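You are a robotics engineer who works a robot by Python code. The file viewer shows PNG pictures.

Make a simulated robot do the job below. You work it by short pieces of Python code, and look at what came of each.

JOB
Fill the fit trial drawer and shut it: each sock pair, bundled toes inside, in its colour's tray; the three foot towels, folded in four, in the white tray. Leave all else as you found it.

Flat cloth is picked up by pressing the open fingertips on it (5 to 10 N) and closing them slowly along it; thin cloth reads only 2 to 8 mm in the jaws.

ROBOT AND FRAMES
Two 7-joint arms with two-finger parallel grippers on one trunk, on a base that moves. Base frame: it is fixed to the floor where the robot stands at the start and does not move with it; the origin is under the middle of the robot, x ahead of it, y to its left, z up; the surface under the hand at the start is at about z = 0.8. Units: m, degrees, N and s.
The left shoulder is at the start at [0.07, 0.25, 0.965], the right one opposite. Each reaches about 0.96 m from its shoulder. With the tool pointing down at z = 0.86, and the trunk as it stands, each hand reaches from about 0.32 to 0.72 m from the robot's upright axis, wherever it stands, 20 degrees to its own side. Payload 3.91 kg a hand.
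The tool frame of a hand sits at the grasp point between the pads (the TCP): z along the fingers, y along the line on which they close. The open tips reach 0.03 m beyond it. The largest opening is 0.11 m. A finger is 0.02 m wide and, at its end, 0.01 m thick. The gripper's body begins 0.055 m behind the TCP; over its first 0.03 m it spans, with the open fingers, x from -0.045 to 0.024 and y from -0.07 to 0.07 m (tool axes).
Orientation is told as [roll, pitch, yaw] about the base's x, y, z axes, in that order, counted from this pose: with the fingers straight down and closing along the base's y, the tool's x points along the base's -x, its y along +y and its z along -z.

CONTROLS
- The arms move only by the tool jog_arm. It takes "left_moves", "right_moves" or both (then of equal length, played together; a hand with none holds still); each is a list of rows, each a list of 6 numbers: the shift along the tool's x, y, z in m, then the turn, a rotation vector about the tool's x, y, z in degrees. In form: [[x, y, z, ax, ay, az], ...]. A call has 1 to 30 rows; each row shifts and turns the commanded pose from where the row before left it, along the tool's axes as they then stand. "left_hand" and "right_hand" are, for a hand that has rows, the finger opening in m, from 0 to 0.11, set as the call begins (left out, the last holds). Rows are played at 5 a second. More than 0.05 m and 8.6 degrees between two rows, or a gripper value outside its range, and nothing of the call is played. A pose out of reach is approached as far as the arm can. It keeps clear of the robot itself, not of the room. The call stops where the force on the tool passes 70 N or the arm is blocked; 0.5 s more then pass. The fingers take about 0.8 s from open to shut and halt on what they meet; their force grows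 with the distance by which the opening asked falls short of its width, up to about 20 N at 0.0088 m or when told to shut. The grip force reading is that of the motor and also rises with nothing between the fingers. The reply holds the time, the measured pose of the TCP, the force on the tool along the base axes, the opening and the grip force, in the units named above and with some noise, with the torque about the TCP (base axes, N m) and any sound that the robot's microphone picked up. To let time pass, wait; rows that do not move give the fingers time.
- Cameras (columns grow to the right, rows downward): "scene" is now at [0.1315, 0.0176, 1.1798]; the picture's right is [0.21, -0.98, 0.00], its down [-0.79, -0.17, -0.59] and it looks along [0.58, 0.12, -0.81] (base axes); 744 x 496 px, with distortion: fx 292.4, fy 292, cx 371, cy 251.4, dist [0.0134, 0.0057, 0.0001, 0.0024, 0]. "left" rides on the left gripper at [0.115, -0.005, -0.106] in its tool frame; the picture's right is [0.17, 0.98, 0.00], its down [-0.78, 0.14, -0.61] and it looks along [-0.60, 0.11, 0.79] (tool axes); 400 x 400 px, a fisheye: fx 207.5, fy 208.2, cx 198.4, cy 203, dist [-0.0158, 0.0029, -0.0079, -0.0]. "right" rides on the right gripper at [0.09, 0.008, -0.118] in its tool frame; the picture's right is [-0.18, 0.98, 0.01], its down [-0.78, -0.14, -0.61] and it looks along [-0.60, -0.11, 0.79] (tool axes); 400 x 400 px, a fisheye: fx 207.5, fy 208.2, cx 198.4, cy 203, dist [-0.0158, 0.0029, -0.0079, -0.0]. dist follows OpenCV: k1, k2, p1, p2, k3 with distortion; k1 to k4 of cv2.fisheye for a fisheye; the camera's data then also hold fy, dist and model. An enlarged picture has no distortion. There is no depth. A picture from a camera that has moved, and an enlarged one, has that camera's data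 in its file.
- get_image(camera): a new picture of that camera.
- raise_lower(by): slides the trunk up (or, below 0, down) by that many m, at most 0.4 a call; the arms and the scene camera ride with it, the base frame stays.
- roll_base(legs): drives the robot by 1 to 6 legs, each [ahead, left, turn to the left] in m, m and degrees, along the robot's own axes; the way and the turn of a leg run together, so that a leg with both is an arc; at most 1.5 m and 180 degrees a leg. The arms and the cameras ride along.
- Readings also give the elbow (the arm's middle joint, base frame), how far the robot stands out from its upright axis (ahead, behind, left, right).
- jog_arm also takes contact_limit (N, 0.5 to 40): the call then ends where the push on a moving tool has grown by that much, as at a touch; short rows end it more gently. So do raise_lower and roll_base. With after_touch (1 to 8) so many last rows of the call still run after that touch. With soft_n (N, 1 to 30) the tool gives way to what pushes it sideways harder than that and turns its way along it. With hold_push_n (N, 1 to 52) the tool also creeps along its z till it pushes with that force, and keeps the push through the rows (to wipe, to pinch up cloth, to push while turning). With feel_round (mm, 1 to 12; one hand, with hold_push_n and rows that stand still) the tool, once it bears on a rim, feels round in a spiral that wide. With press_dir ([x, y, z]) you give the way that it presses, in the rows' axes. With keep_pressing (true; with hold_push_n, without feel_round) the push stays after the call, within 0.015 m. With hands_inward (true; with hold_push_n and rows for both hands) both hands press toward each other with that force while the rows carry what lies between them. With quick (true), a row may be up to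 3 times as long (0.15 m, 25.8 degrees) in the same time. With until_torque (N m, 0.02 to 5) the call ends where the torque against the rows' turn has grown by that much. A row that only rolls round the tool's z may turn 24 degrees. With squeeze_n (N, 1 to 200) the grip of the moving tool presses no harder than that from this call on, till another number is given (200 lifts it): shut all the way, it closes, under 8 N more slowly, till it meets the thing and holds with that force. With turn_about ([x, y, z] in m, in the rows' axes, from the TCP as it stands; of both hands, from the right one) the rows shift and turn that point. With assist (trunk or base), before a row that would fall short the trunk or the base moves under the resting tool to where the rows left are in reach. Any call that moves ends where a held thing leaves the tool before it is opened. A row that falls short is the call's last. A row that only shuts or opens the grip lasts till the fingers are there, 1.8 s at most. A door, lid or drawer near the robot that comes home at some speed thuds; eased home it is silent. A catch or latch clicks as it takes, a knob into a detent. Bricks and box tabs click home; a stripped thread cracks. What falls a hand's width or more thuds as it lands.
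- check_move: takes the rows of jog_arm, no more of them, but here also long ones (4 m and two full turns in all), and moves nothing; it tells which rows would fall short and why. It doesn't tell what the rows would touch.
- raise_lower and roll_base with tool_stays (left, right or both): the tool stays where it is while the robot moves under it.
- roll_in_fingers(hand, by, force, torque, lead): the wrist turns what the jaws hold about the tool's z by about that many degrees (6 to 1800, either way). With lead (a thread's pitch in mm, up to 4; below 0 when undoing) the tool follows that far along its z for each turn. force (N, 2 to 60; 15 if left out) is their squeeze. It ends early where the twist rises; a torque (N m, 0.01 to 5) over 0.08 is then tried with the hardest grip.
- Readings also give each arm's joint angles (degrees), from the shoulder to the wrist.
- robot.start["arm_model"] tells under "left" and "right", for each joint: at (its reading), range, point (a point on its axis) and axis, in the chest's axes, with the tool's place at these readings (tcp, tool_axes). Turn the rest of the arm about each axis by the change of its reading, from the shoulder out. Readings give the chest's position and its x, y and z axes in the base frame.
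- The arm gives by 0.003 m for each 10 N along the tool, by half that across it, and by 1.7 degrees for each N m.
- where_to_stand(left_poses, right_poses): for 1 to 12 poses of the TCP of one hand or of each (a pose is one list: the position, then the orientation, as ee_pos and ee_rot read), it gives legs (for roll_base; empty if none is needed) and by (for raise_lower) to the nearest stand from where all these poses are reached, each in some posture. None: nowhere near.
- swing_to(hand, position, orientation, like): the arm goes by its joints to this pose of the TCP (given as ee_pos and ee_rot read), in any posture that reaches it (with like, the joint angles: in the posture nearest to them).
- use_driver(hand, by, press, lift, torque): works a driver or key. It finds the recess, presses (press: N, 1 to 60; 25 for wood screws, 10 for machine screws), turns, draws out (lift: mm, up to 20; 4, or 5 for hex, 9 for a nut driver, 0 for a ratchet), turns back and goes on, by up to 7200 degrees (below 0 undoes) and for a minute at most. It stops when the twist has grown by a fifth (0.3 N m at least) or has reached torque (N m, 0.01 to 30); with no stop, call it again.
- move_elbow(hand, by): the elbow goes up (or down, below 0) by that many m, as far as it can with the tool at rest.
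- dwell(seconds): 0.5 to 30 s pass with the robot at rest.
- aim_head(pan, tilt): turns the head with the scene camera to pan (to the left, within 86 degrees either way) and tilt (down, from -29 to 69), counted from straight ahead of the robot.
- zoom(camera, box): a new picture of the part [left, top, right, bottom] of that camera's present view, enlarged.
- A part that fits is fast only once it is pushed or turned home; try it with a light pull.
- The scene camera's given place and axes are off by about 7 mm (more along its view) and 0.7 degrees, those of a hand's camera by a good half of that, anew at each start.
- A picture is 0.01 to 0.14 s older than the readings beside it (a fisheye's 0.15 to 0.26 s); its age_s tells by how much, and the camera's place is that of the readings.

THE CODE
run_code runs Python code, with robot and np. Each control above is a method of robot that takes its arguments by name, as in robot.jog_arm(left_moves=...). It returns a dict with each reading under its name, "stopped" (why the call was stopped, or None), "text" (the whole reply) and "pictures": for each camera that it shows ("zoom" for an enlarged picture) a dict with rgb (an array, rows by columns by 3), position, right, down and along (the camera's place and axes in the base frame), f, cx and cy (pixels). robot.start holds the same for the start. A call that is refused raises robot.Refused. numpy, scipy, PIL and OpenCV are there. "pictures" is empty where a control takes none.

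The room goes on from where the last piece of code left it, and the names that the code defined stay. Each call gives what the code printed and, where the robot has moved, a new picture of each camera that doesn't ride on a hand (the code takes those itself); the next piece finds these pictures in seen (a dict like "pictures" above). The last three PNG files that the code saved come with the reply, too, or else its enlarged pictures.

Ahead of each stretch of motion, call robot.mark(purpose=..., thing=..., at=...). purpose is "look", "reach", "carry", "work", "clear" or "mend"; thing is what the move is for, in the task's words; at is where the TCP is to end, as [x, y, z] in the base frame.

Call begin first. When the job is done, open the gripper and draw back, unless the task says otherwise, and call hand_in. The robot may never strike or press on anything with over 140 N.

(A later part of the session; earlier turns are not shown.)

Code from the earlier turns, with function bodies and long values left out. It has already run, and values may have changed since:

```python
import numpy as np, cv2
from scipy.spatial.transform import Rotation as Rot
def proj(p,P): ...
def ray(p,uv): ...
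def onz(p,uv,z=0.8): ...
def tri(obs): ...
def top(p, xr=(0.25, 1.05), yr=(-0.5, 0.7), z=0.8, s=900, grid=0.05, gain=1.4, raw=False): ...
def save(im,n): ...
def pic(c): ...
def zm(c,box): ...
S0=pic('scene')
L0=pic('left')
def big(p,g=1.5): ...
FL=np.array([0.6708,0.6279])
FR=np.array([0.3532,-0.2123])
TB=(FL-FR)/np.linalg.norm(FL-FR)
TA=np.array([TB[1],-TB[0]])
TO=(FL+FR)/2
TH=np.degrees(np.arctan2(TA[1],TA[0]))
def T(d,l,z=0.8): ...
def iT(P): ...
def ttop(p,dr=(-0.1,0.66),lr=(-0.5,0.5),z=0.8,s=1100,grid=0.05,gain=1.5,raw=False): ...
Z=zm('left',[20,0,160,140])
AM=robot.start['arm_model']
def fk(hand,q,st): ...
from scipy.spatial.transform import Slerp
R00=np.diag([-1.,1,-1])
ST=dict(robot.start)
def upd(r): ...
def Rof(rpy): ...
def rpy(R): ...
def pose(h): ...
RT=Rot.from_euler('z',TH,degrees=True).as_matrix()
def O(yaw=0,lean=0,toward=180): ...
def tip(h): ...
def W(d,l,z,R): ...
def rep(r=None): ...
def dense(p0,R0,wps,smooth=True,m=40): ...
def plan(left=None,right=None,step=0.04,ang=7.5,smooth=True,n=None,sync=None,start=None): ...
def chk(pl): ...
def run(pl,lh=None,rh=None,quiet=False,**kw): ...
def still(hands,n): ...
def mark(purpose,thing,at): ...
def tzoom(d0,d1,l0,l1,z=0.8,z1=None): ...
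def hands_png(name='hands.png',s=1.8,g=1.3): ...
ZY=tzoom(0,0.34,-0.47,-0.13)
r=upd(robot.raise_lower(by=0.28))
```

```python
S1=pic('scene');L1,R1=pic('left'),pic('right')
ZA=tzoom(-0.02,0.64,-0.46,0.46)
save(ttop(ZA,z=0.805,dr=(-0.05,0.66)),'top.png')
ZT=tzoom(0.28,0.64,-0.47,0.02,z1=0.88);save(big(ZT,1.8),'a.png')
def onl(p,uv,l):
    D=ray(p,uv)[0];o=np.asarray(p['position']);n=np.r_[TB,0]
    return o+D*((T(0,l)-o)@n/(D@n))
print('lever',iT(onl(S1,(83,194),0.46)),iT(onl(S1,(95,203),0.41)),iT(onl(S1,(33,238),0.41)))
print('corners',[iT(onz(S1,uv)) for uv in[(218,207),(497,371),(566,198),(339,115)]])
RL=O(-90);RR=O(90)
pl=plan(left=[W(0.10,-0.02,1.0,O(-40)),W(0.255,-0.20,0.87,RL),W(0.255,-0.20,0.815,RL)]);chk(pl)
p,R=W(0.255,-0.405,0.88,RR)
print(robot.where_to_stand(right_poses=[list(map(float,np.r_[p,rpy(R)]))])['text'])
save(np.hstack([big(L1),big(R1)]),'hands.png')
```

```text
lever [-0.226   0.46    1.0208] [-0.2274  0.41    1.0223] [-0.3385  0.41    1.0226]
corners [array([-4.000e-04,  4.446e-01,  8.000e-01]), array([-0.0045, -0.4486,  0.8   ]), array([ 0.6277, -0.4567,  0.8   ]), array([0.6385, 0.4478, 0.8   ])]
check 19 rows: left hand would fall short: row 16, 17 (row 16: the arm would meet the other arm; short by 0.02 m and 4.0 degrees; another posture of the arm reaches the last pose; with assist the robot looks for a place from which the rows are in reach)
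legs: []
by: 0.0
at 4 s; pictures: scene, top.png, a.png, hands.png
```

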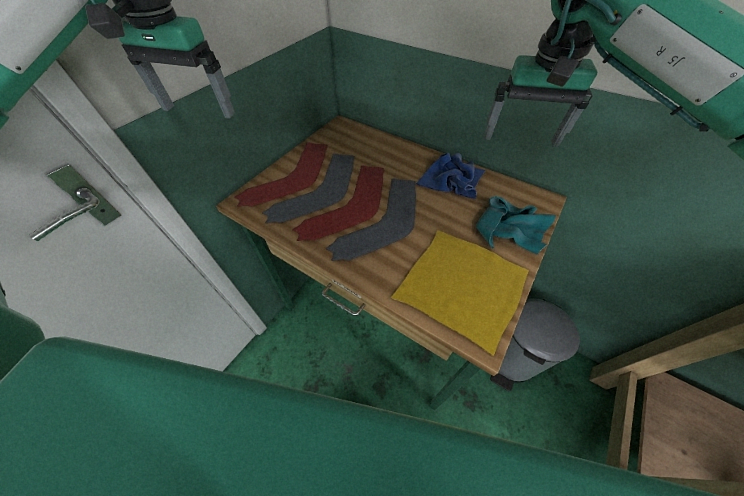

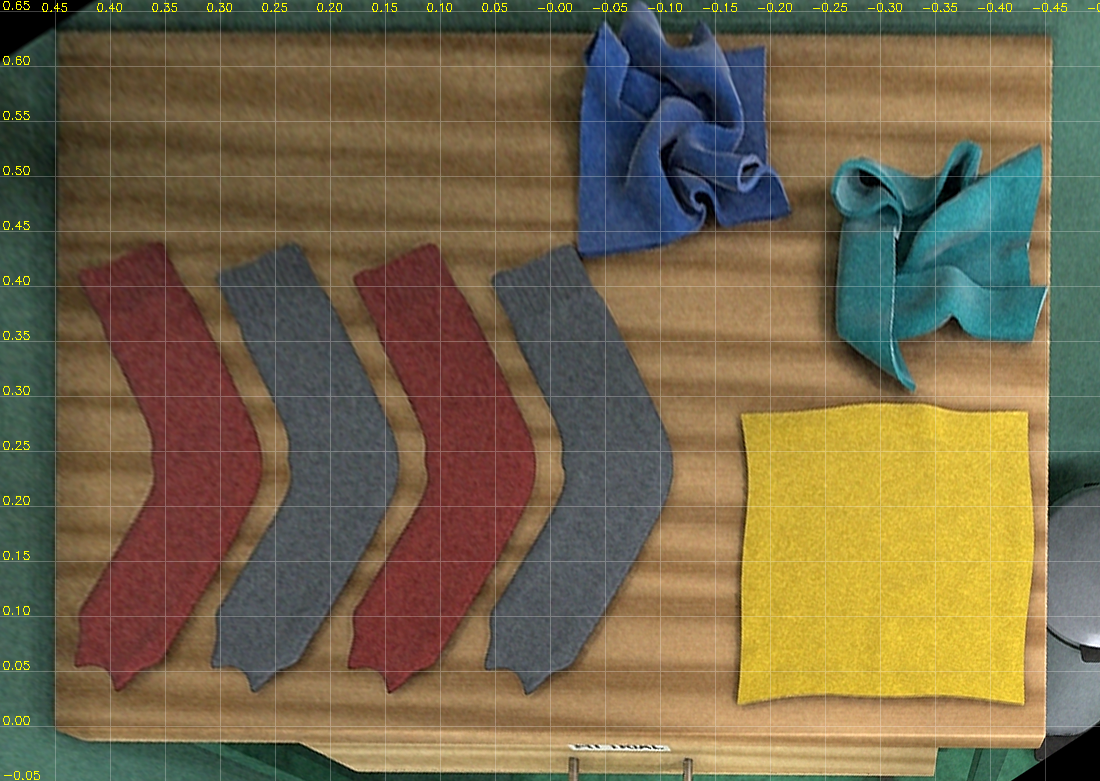

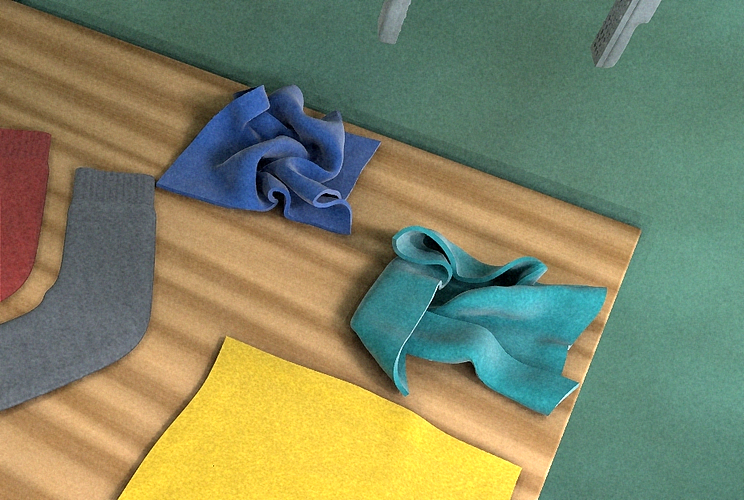

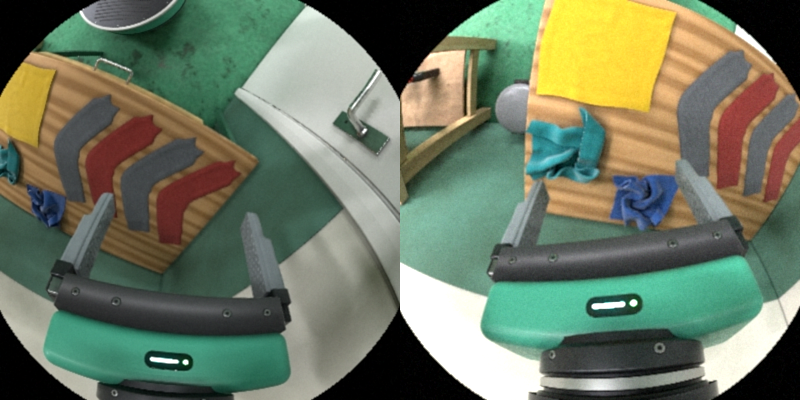

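```python
from scipy.optimize import least_squares
def ik(h,p,R,q0,st=None,elbow=None,we=0.02):
    st=st or ST
    lo,hi=np.array(AM[h]['range']).T
    def f(q):
        pts,t,Rt=fk(h,q,st)
        e=[t-p,0.2*Rot.from_matrix(Rt@R.T).as_rotvec(),1e-5*(q-q0)]
        if elbow is not None: e.append(we*(pts[3]-elbow))
        return np.concatenate(e)
    s=least_squares(f,np.clip(q0,lo+1,hi-1),bounds=(lo,hi))
    pts,t,Rt=fk(h,s.x,st)
    return s.x,np.linalg.norm(t-p),pts
p,R=W(0.25,-0.408,0.93,RR)
q,e,pts=ik('right',p,R,np.array([75,30,-60,75,86,-85,-40.]));print(np.round(q),e,iT(pts[3]))
q0=np.array(ST['right_joint angles'])
for a in np.linspace(0,1,9):
    pts,t,Rt=fk('right',q0+(q-q0)*a,ST);print(round(a,2),iT(t))
```

```text
[ 66.  46. -71.  97.  74. -94. -21.] 8.502287572771377e-07 [ 0.0984 -0.7458  1.1325]
0.0 [ 0.2859 -0.2776  1.1623]
0.12 [ 0.2438 -0.2009  1.1642]
0.25 [ 0.2264 -0.1503  1.2128]
0.38 [ 0.2586 -0.1377  1.2661]
0.5 [ 0.3285 -0.1609  1.2766]
0.62 [ 0.3936 -0.2092  1.2214]
0.75 [ 0.4083 -0.2706  1.1182]
0.88 [ 0.3533 -0.3376  1.0149]
1.0 [ 0.25  -0.408  0.96 ]
at 4 s; pictures: none, as the robot has not moved
```

```python
mark('reach','yellow foot towel',p)
r=upd(robot.swing_to(hand='right',position=[float(x) for x in p],orientation=[float(x) for x in rpy(R)],like=[float(x) for x in q]));rep(r)
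pl=plan(left=[W(0.12,-0.02,1.03,O(-40)),W(0.25,-0.20,0.87,RL),W(0.25,-0.20,0.83,RL)],right=[W(0.25,-0.408,0.83,RR)]);chk(pl)
L2,R2=hands_png()
save(ttop(R2,dr=(0.1,0.45),lr=(-0.5,-0.1),z=0.806,s=2000,grid=0.02,gain=1.1),'a.png')
```

```text
left tip [-0.0172  0.2284  1.1785] rpyT [-0.2 -0.3 21.1] gap 0.1099 gf 0.0 F [0.3, 0.2, -0.1] elb [-0.3547  0.2766  1.243 ] q [86.9, 61.2, -62.0, 94.3, 90.3, -114.8, 33.1]
right tip [ 0.2496 -0.4077  0.9294] rpyT [-0.   0.1 90. ] gap 0.1099 gf 0.1 F [0.1, 0.5, -0.1] elb [ 0.0954 -0.7472  1.1279] q [65.2, 46.1, -69.3, 98.1, 73.3, -94.4, -21.0]
t 9.7 base [-0.4049 -0.3751] 20.6 chest z 1.244
check 18 rows: every row is in reach
at 10 s; pictures: scene, hands.png, a.png
```

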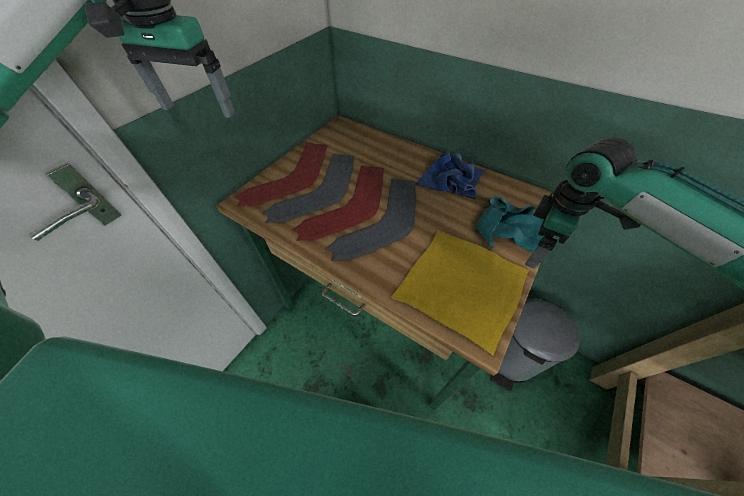

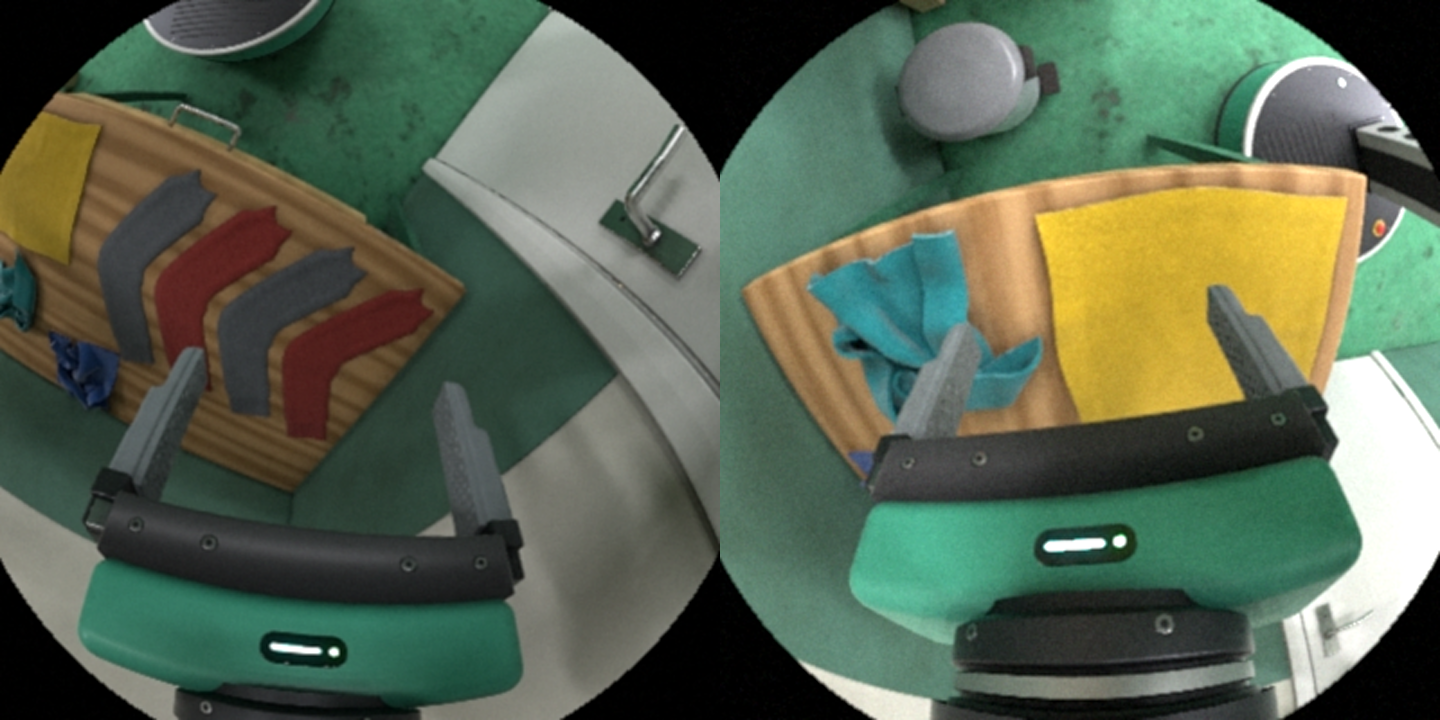

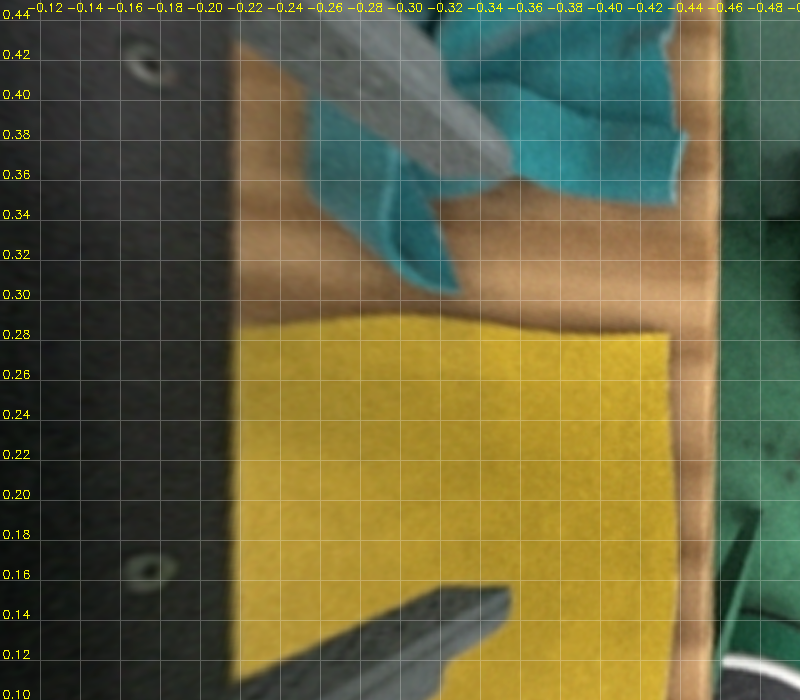

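```python
for zz in(0.2,0.3): print('column',onz(R2,[(354,70),(355,88)],zz),'base front',onz(R2,[(291,78)],zz))
mark('reach','yellow foot towel',T(0.25,-0.20,0.845))
pl=plan(left=[W(0.12,-0.02,1.03,O(-40)),W(0.249,-0.20,0.87,RL),W(0.249,-0.20,0.816,RL)],right=[W(0.249,-0.409,0.816,RR)])
r=run(pl,lh=0.05,rh=0.05)
L,R=hands_png()
save(np.hstack([ttop(q,dr=(0.17,0.35),lr=lr,z=0.806,s=3500,grid=0.02,gain=1.1) for q,lr in((L,(-0.26,-0.12)),(R,(-0.48,-0.34)))]),'a.png')
```

```text
column [[-0.13791859 -0.06966334  0.2       ]
 [-0.10899527  0.02075654  0.2       ]] base front [[ 0.23003631 -0.13500629  0.2       ]]
column [[-0.05822451 -0.10068863  0.3       ]
 [-0.03260106 -0.02058477  0.3       ]] base front [[ 0.26775036 -0.15857659  0.3       ]]
left tip [ 0.2475 -0.2006  0.8175] rpyT [ -0.1   0.1 -90.1] gap 0.0499 gf 0.1 F [0.2, 0.4, -0.2] elb [-0.0648 -0.0094  1.116 ] q [71.3, -1.2, -90.2, 53.1, 74.5, -78.9, -54.9]
right tip [ 0.2503 -0.4095  0.8159] rpyT [ 0.1  0.2 90. ] gap 0.0502 gf 0.1 F [0.0, 0.4, 0.1] elb [ 0.0816 -0.7387  1.084 ] q [56.8, 43.5, -72.6, 91.6, 66.1, -84.4, -23.7]
t 14.3 base [-0.4049 -0.3751] 20.6 chest z 1.2446
  > left joints allow a turn about the tool's z of: [110.0, -230.0]
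  > right joints allow a turn about the tool's z of: [230.0, -150.0]
at 14 s; pictures: scene, hands.png, a.png
```

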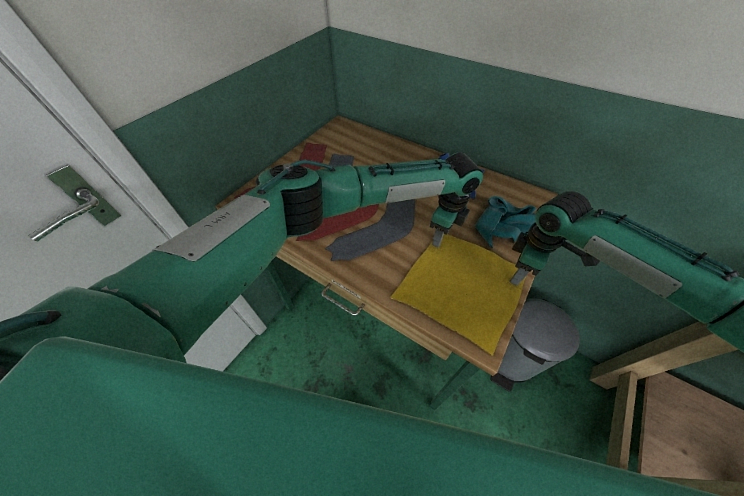

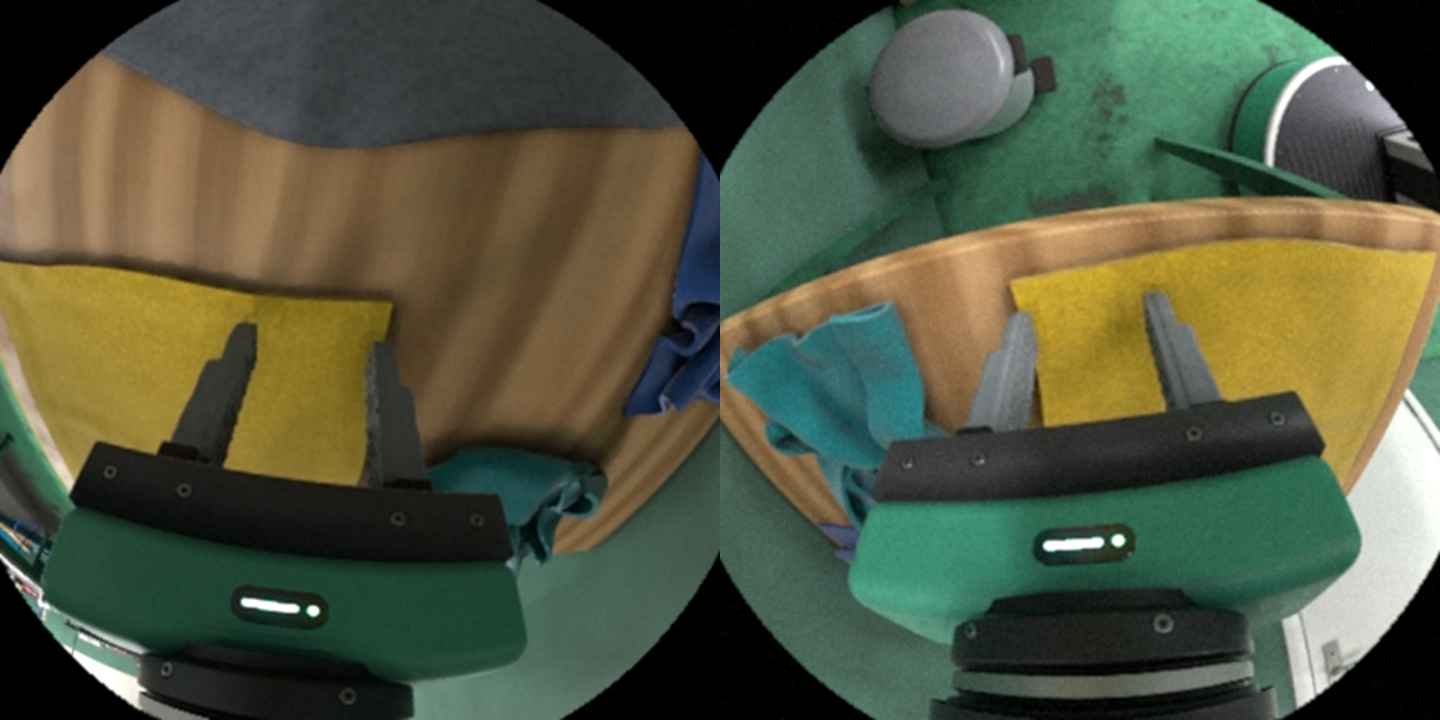

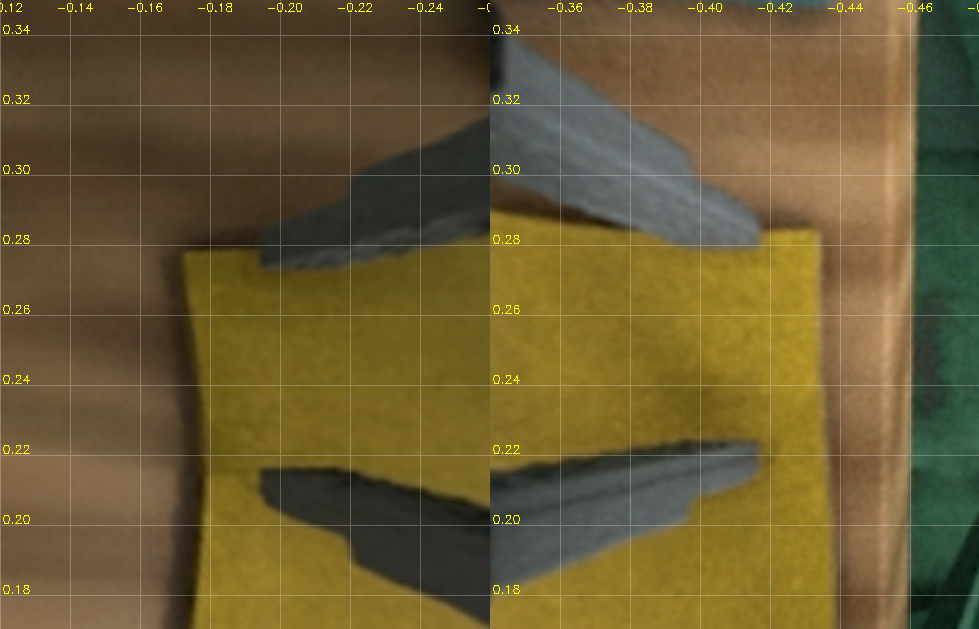

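```python
mark('reach','yellow foot towel',T(0.249,-0.20,0.835))
r=run(still(['left','right'],6),hold_push_n=7)
r=run(still(['left','right'],6),lh=0.0,rh=0.0,hold_push_n=7,squeeze_n=7.5)
def gzoom(name='g.png',hs=('left','right'),w=70):
    ims=[]
    for h in hs:
        q=pic(h);c=proj(q,tip(h))[0]
        z=zm(h,[c[0]-w,c[1]-w,c[0]+w,c[1]+w]);ims.append(cv2.resize(big(z,1.3),None,fx=1.6,fy=1.6,interpolation=cv2.INTER_CUBIC))
    save(np.hstack(ims),name)
gzoom()
save(big(tzoom(0,0.34,-0.47,-0.13),1.4),'a.png')
```

```text
left tip [ 0.2479 -0.2     0.8026] rpyT [ -0.    0.2 -90.1] gap 0.0499 gf 0.1 F [-0.1, 0.9, 5.7] elb [-0.0654 -0.0161  1.1089] q [70.0, -2.0, -90.4, 50.9, 73.8, -77.7, -56.1]
right tip [ 0.2499 -0.4093  0.8062] rpyT [ 0.   0.2 90. ] gap 0.0502 gf 0.1 F [-0.1, -0.1, 6.0] elb [ 0.0805 -0.736   1.08  ] q [56.1, 43.0, -72.9, 90.6, 65.4, -83.4, -24.0]
t 15.8 base [-0.4049 -0.3751] 20.6 chest z 1.2449
  > left joints allow a turn about the tool's z of: [110.0, -230.0]
  > right joints allow a turn about the tool's z of: [250.0, -150.0]
left tip [ 0.248  -0.2008  0.8025] rpyT [  0.1   0.4 -90. ] gap 0.0119 gf 6.5 F [-0.2, 1.4, 7.0] elb [-0.0654 -0.0159  1.1079] q [70.0, -2.1, -90.4, 50.9, 73.5, -77.8, -55.8]
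right tip [ 0.2497 -0.4092  0.8061] rpyT [ 0.  -0.4 90.2] gap 0.0128 gf 5.9 F [-0.1, 0.2, 6.9] elb [ 0.0788 -0.7377  1.079 ] q [55.8, 43.3, -72.4, 90.7, 65.6, -83.1, -24.4]
t 20.8 base [-0.4049 -0.3751] 20.6 chest z 1.2448
  > left joints allow a turn about the tool's z of: [110.0, -250.0]
  > right joints allow a turn about the tool's z of: [250.0, -150.0]
at 21 s; pictures: scene, g.png, a.png
```

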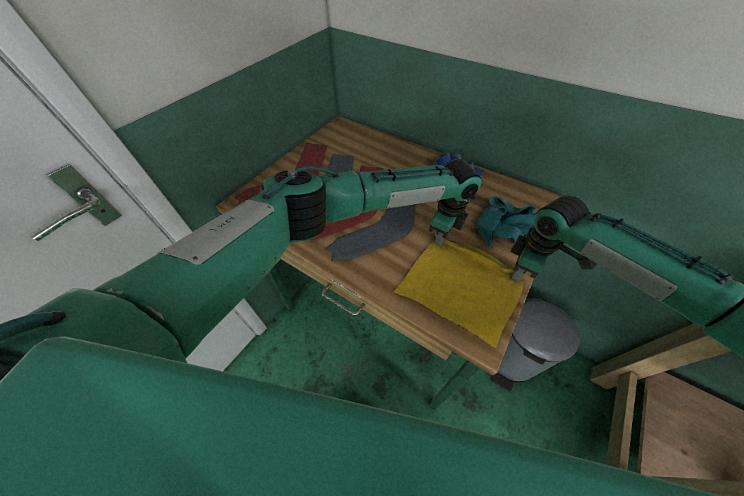

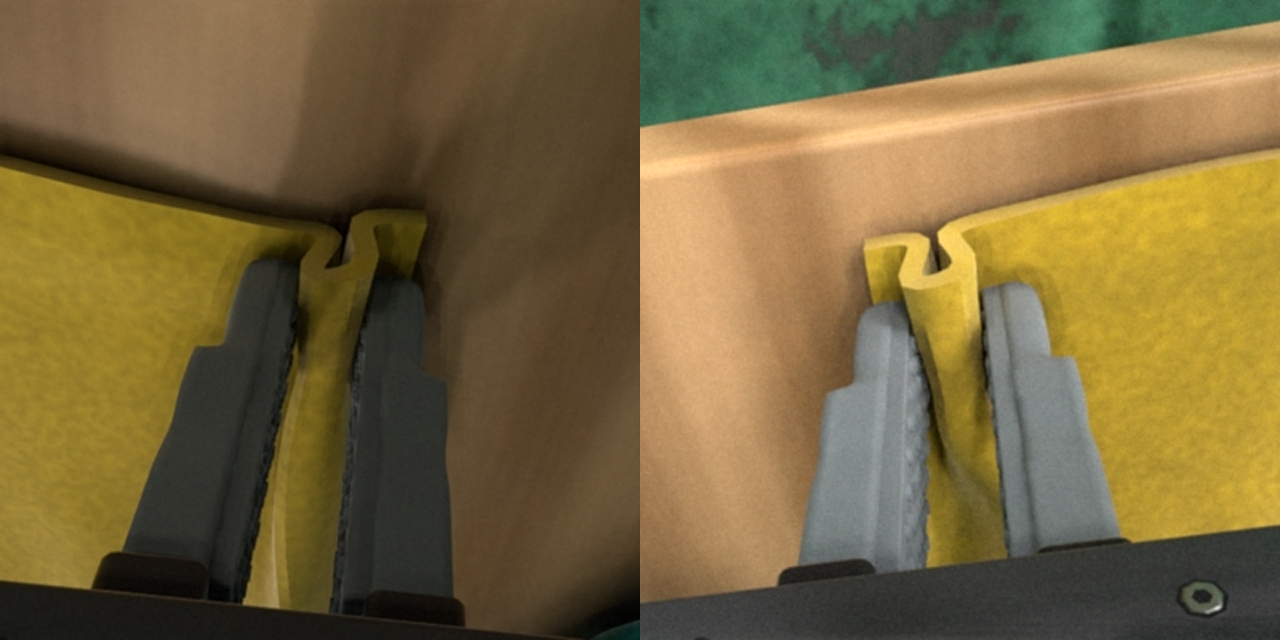

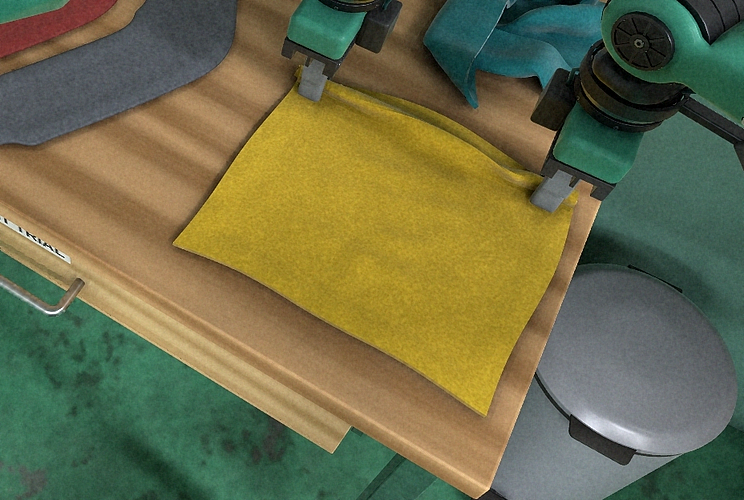

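```python
def arc(l,yaw):
    return [W(0.238,l,0.838,O(yaw,5)),W(0.205,l,0.872,O(yaw,15)),W(0.165,l,0.882,O(yaw,25)),W(0.122,l,0.862,O(yaw,35)),W(0.092,l,0.830,O(yaw,40))]
pl=plan(left=arc(-0.2005,-90),right=arc(-0.409,90),step=0.018,ang=4)
if chk(pl):
    mark('work','yellow foot towel',W(0.092,-0.2,0.83,O(-90,40))[0])
    r=run(pl,lh=0.0,rh=0.0,squeeze_n=14)
    gzoom(w=110)
    Z=tzoom(0,0.34,-0.47,-0.13);save(big(Z,1.4),'a.png')
```

```text
check 15 rows: every row is in reach
left tip [ 0.0913 -0.1991  0.827 ] rpyT [ 39.7  -0.3 -89.9] gap 0.0104 gf 10.7 F [0.4, 0.2, -0.2] elb [-0.179   0.1423  1.0669] q [62.0, 25.5, -100.4, 113.4, 17.4, -71.5, -7.5]
right tip [ 0.0923 -0.4085  0.8271] rpyT [-39.9   0.2  89.8] gap 0.011 gf 10.8 F [0.1, 0.4, -0.1] elb [ 0.0382 -0.7657  1.0349] q [44.5, 45.6, -89.2, 129.9, 6.7, -97.7, 15.0]
t 24.4 base [-0.4049 -0.3751] 20.6 chest z 1.2441
  > left joints allow a turn about the tool's z of: [210.0, -240.0]
  > right joints allow a turn about the tool's z of: [240.0, -230.0]
at 24 s; pictures: scene, g.png, a.png
```

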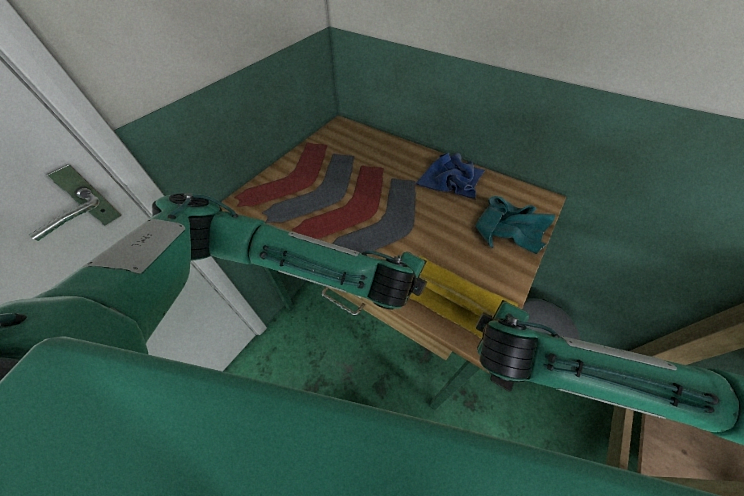

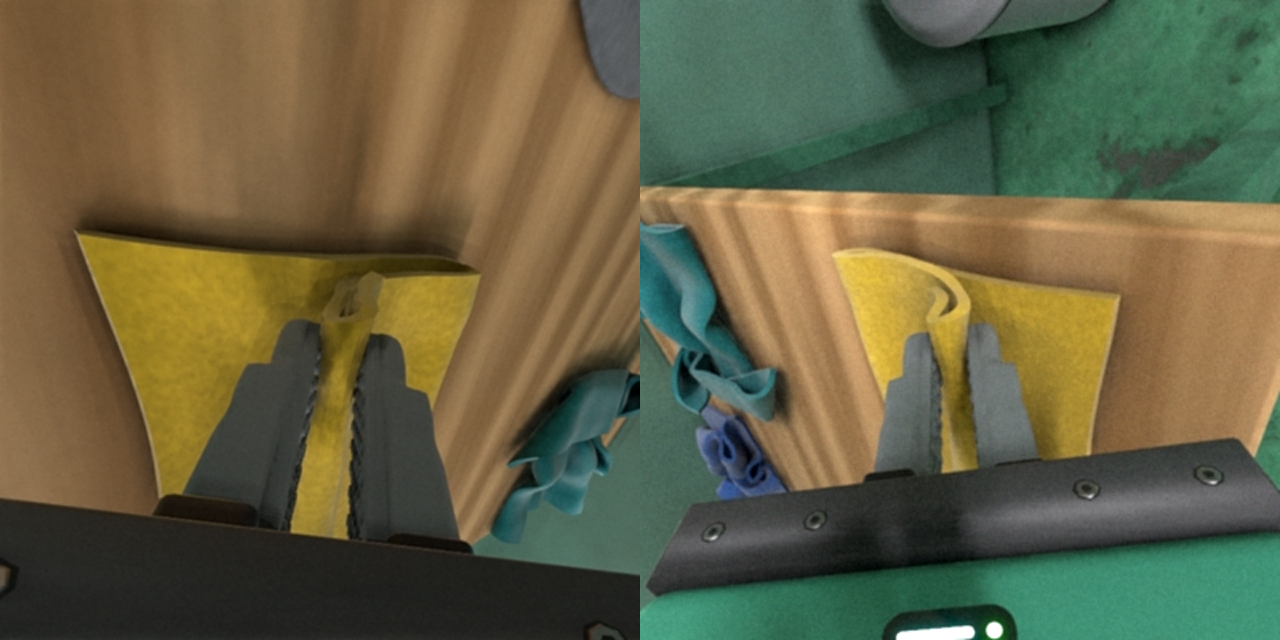

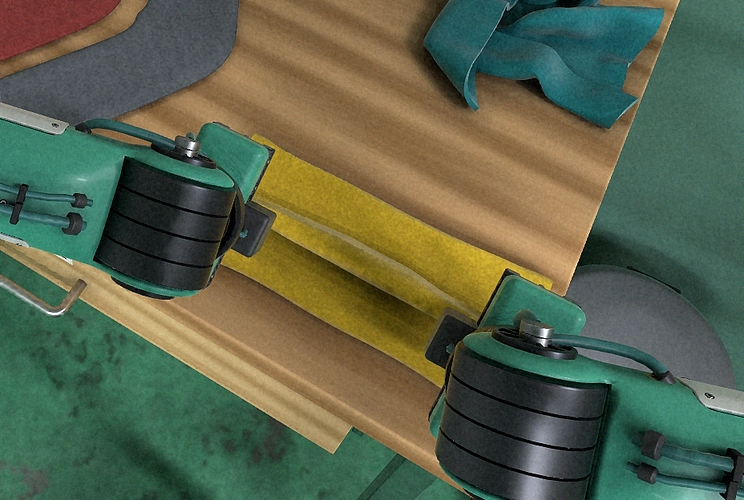

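```python
L,R=pic('left'),pic('right')
save(np.hstack([ttop(q,dr=(0.0,0.22),lr=lr,z=0.808,s=3500,grid=0.02,gain=1.1) for q,lr in((L,(-0.26,-0.12)),(R,(-0.48,-0.34)))]),'a.png')
save(ttop(Z,dr=(-0.02,0.25),lr=(-0.48,-0.1),z=0.808,s=2200,grid=0.02),'b.png')
```

```text
at 24 s; pictures: a.png, b.png
```

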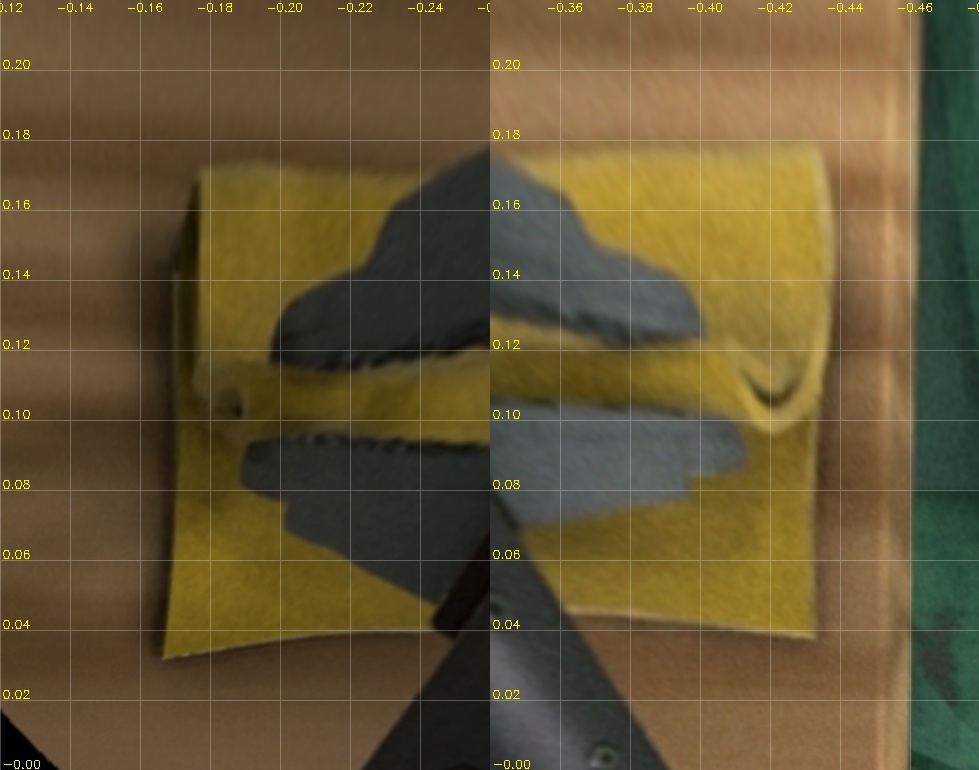

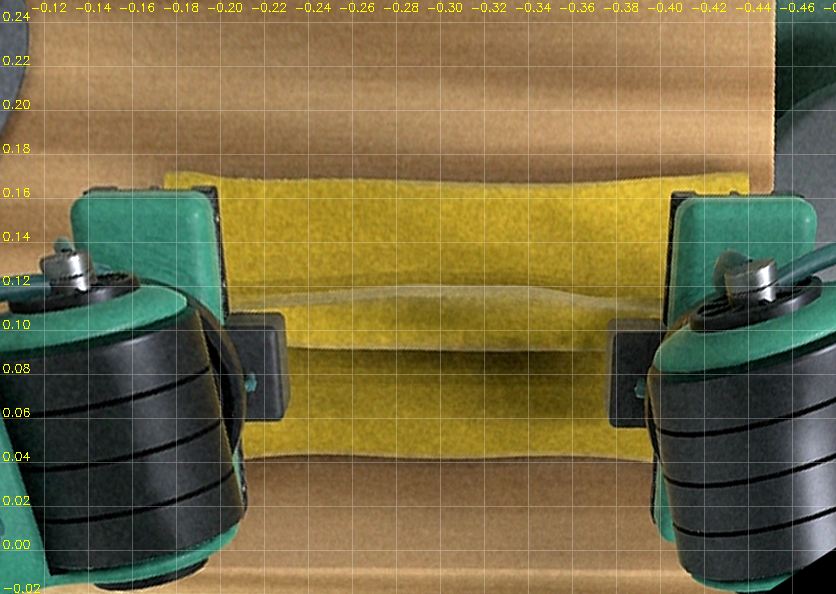

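```python
def rel(l,yaw): return [W(0.088,l,0.836,O(yaw,40)),W(0.055,l,0.856,O(yaw,36)),W(0.035,l,0.90,O(yaw,22))]
pl=plan(left=rel(-0.2,-90),right=rel(-0.409,90),step=0.016,ang=4)
if chk(pl):
    mark('clear','yellow foot towel',W(0.035,-0.2,0.90,O(-90,22))[0])
    r=run(pl,lh=0.045,rh=0.045)
    L,R=hands_png()
    Z=tzoom(0,0.25,-0.47,-0.13);save(big(Z,1.4),'a.png')
```

```text
check 8 rows: every row is in reach
left tip [ 0.0345 -0.2     0.8976] rpyT [ 22.1   0.1 -90.2] gap 0.0455 gf 0.0 F [0.3, 0.6, 0.1] elb [-0.1607  0.1533  1.1192] q [70.1, 26.1, -94.0, 121.6, 46.4, -83.5, -13.0]
right tip [ 0.0347 -0.4085  0.8992] rpyT [-22.    0.1  90.1] gap 0.0452 gf 0.1 F [0.2, 0.3, -0.1] elb [ 0.0527 -0.7613  1.0539] q [48.5, 45.8, -77.3, 140.2, 36.0, -105.9, 14.2]
t 27.2 base [-0.4049 -0.3751] 20.6 chest z 1.2449
  > left joints allow a turn about the tool's z of: [200.0, -250.0]
  > right joints allow a turn about the tool's z of: [170.0, -230.0]
at 27 s; pictures: scene, hands.png, a.png
```

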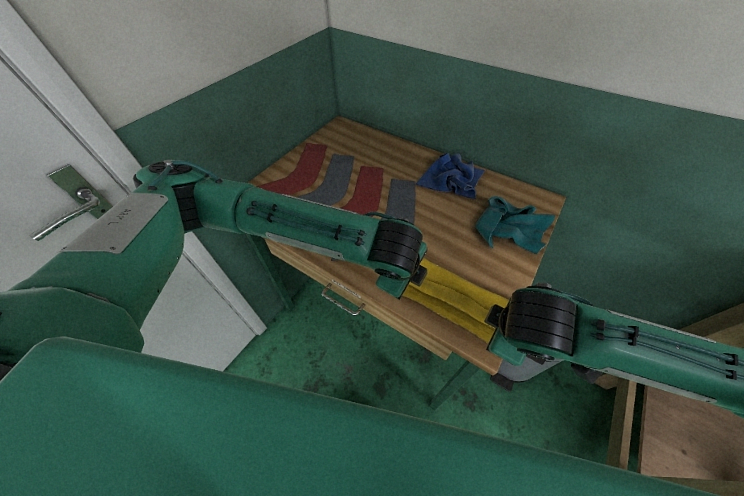

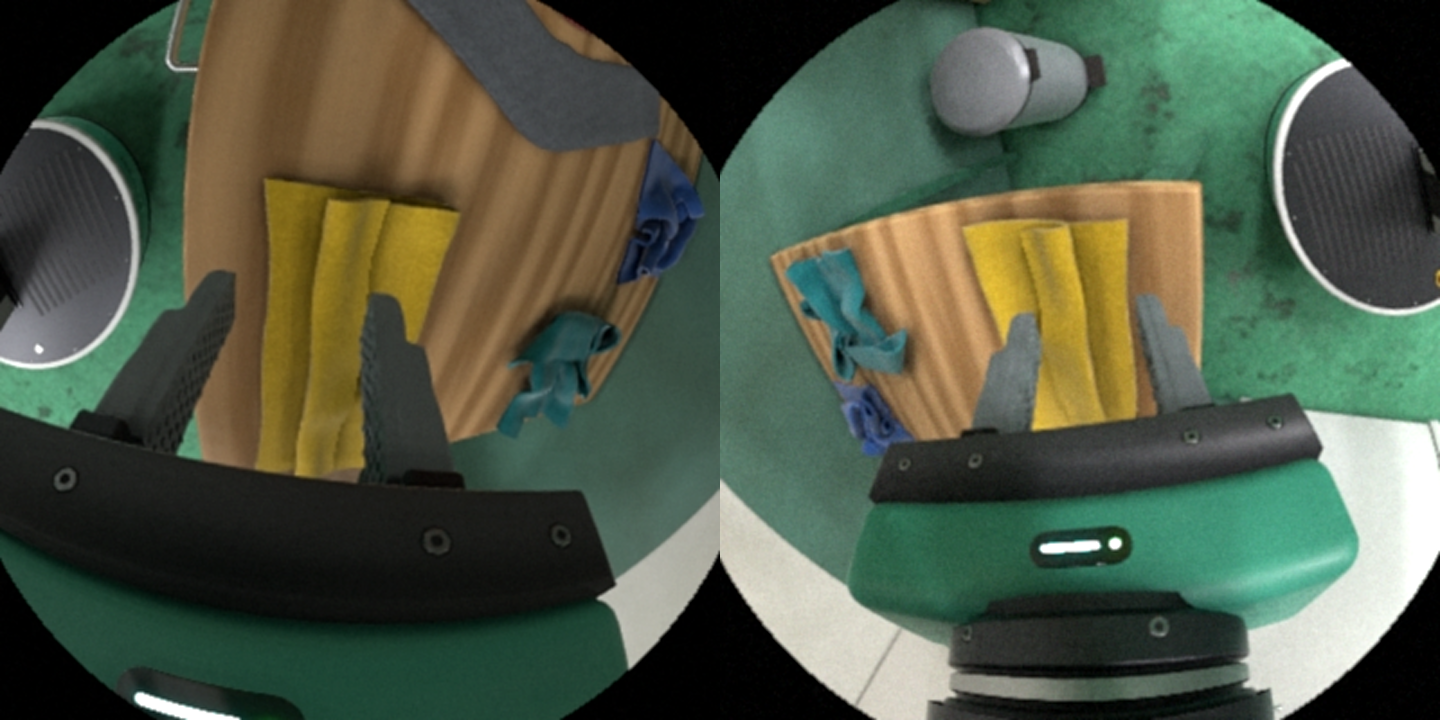

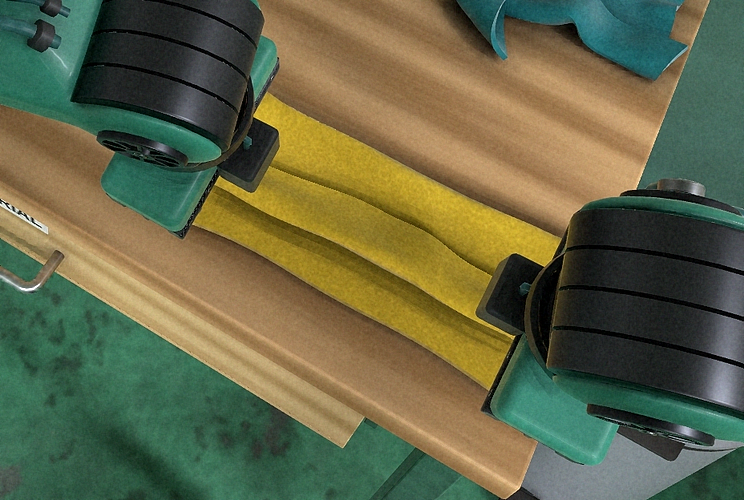

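```python
def hz(h,P,w=60):
    q=pic(h);c=proj(q,P)[0]
    return zm(h,[max(c[0]-w,0),max(c[1]-w,0),min(c[0]+w,399),min(c[1]+w,399)])
ZL=hz('left',T(0.10,-0.19,0.81));ZR=hz('right',T(0.10,-0.42,0.81))
save(np.hstack([cv2.resize(big(z,1.3),None,fx=1.7,fy=1.7,interpolation=cv2.INTER_CUBIC) for z in(ZL,ZR)]),'g.png')
save(np.hstack([ttop(q,dr=(0.0,0.2),lr=lr,z=0.82,s=3500,grid=0.02,gain=1.1) for q,lr in((ZL,(-0.28,-0.14)),(ZR,(-0.46,-0.32)))]),'a.png')
save(ttop(Z,dr=(-0.02,0.25),lr=(-0.48,-0.1),z=0.82,s=2200,grid=0.02),'b.png')
```

```text
at 27 s; pictures: g.png, a.png, b.png
```

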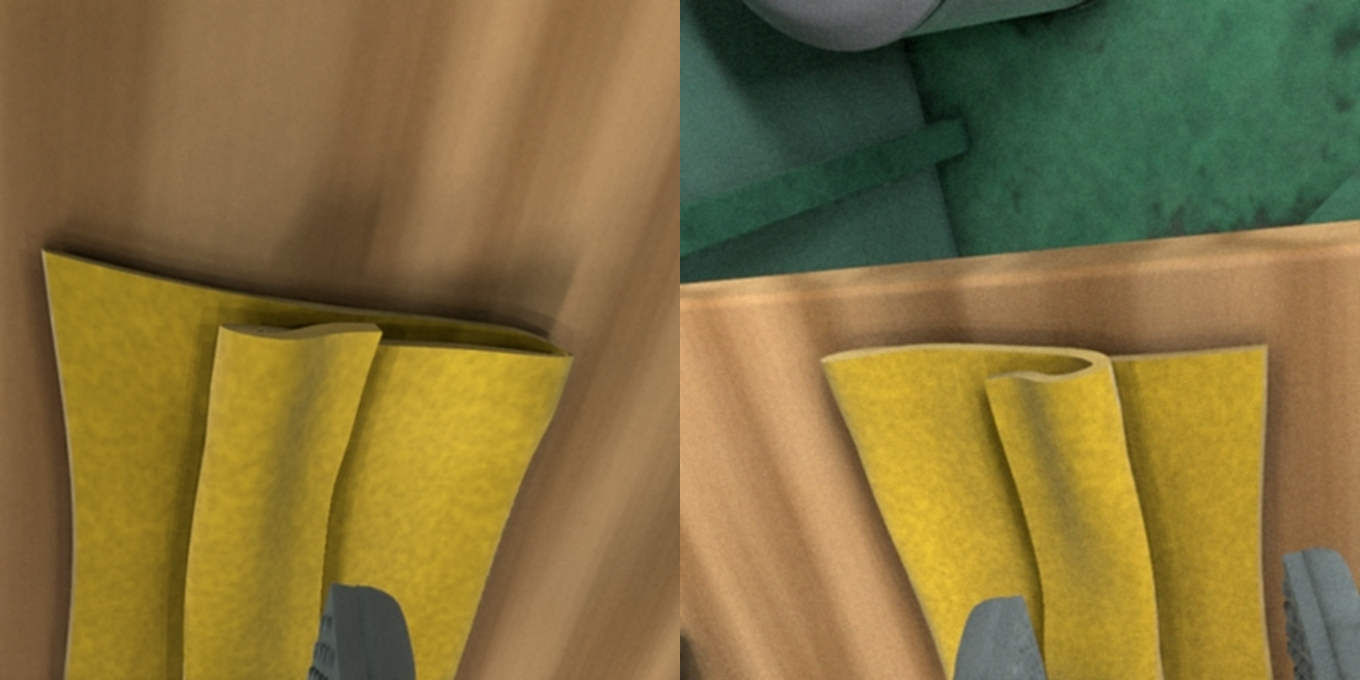

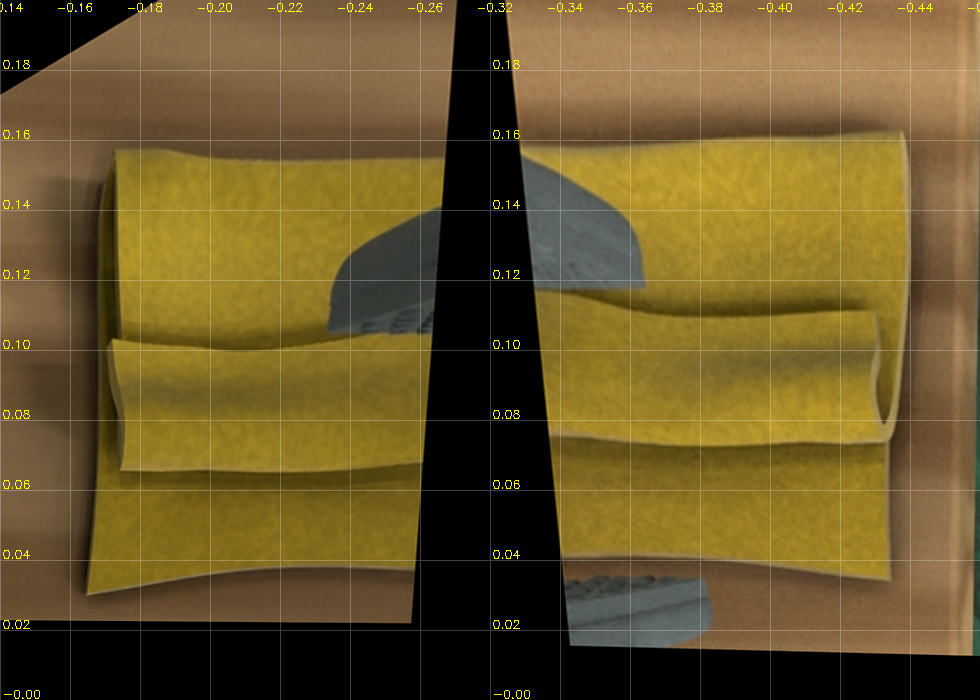

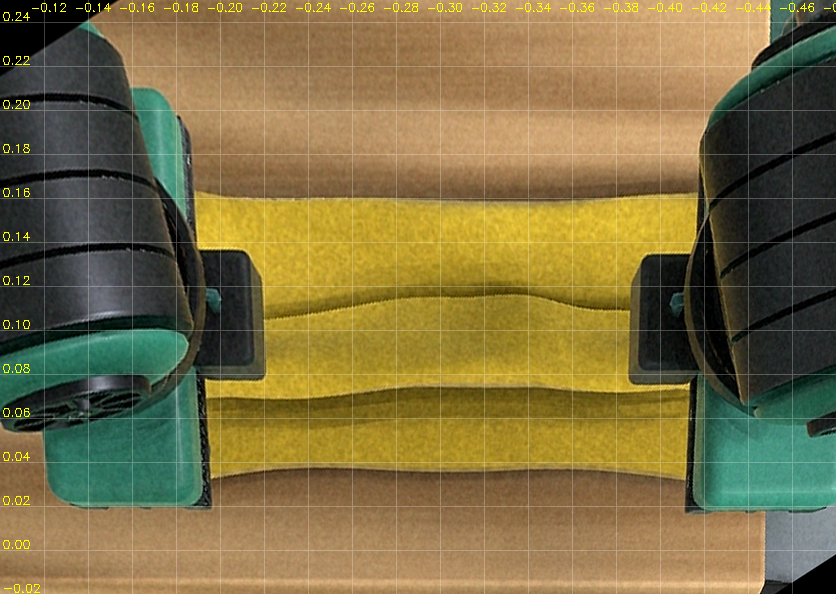

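```python
RLm=O(-90,12,0);RRm=O(90,12,0)
pl=plan(left=[W(0.105,-0.226,0.865,O(-90,8,0)),W(0.120,-0.226,0.832,RLm),W(0.120,-0.226,0.818,RLm)],right=[W(0.112,-0.38,0.865,O(90,8,0)),W(0.128,-0.38,0.835,RRm),W(0.128,-0.38,0.821,RRm)],step=0.025,ang=6)
if chk(pl):
    mark('mend','yellow foot towel',W(0.120,-0.226,0.81,RLm)[0])
    r=run(pl,lh=0.0,rh=0.0,squeeze_n=200,quiet=True)
    r=run(still(['left','right'],4),hold_push_n=3)
    gzoom(w=90)
```

```text
check 9 rows: every row is in reach
left tip [ 0.1198 -0.2268  0.8147] rpyT [-11.8   0.1 -89.9] gap 0.0 gf 16.1 F [0.1, 0.7, -0.2] elb [-0.0901  0.0377  1.0973] q [68.2, 6.4, -91.1, 74.9, 78.5, -88.8, -41.1]
right tip [ 0.1276 -0.3806  0.8174] rpyT [12.  -0.1 90.1] gap 0.0 gf 15.2 F [0.1, 0.2, 0.1] elb [ 0.0612 -0.7357  1.0472] q [48.8, 41.7, -67.4, 102.8, 71.0, -92.6, -14.1]
t 31.3 base [-0.4049 -0.3751] 20.6 chest z 1.2455
  > left joints allow a turn about the tool's z of: [130.0, -220.0]
  > right joints allow a turn about the tool's z of: [200.0, -160.0]
at 31 s; pictures: scene, g.png
```

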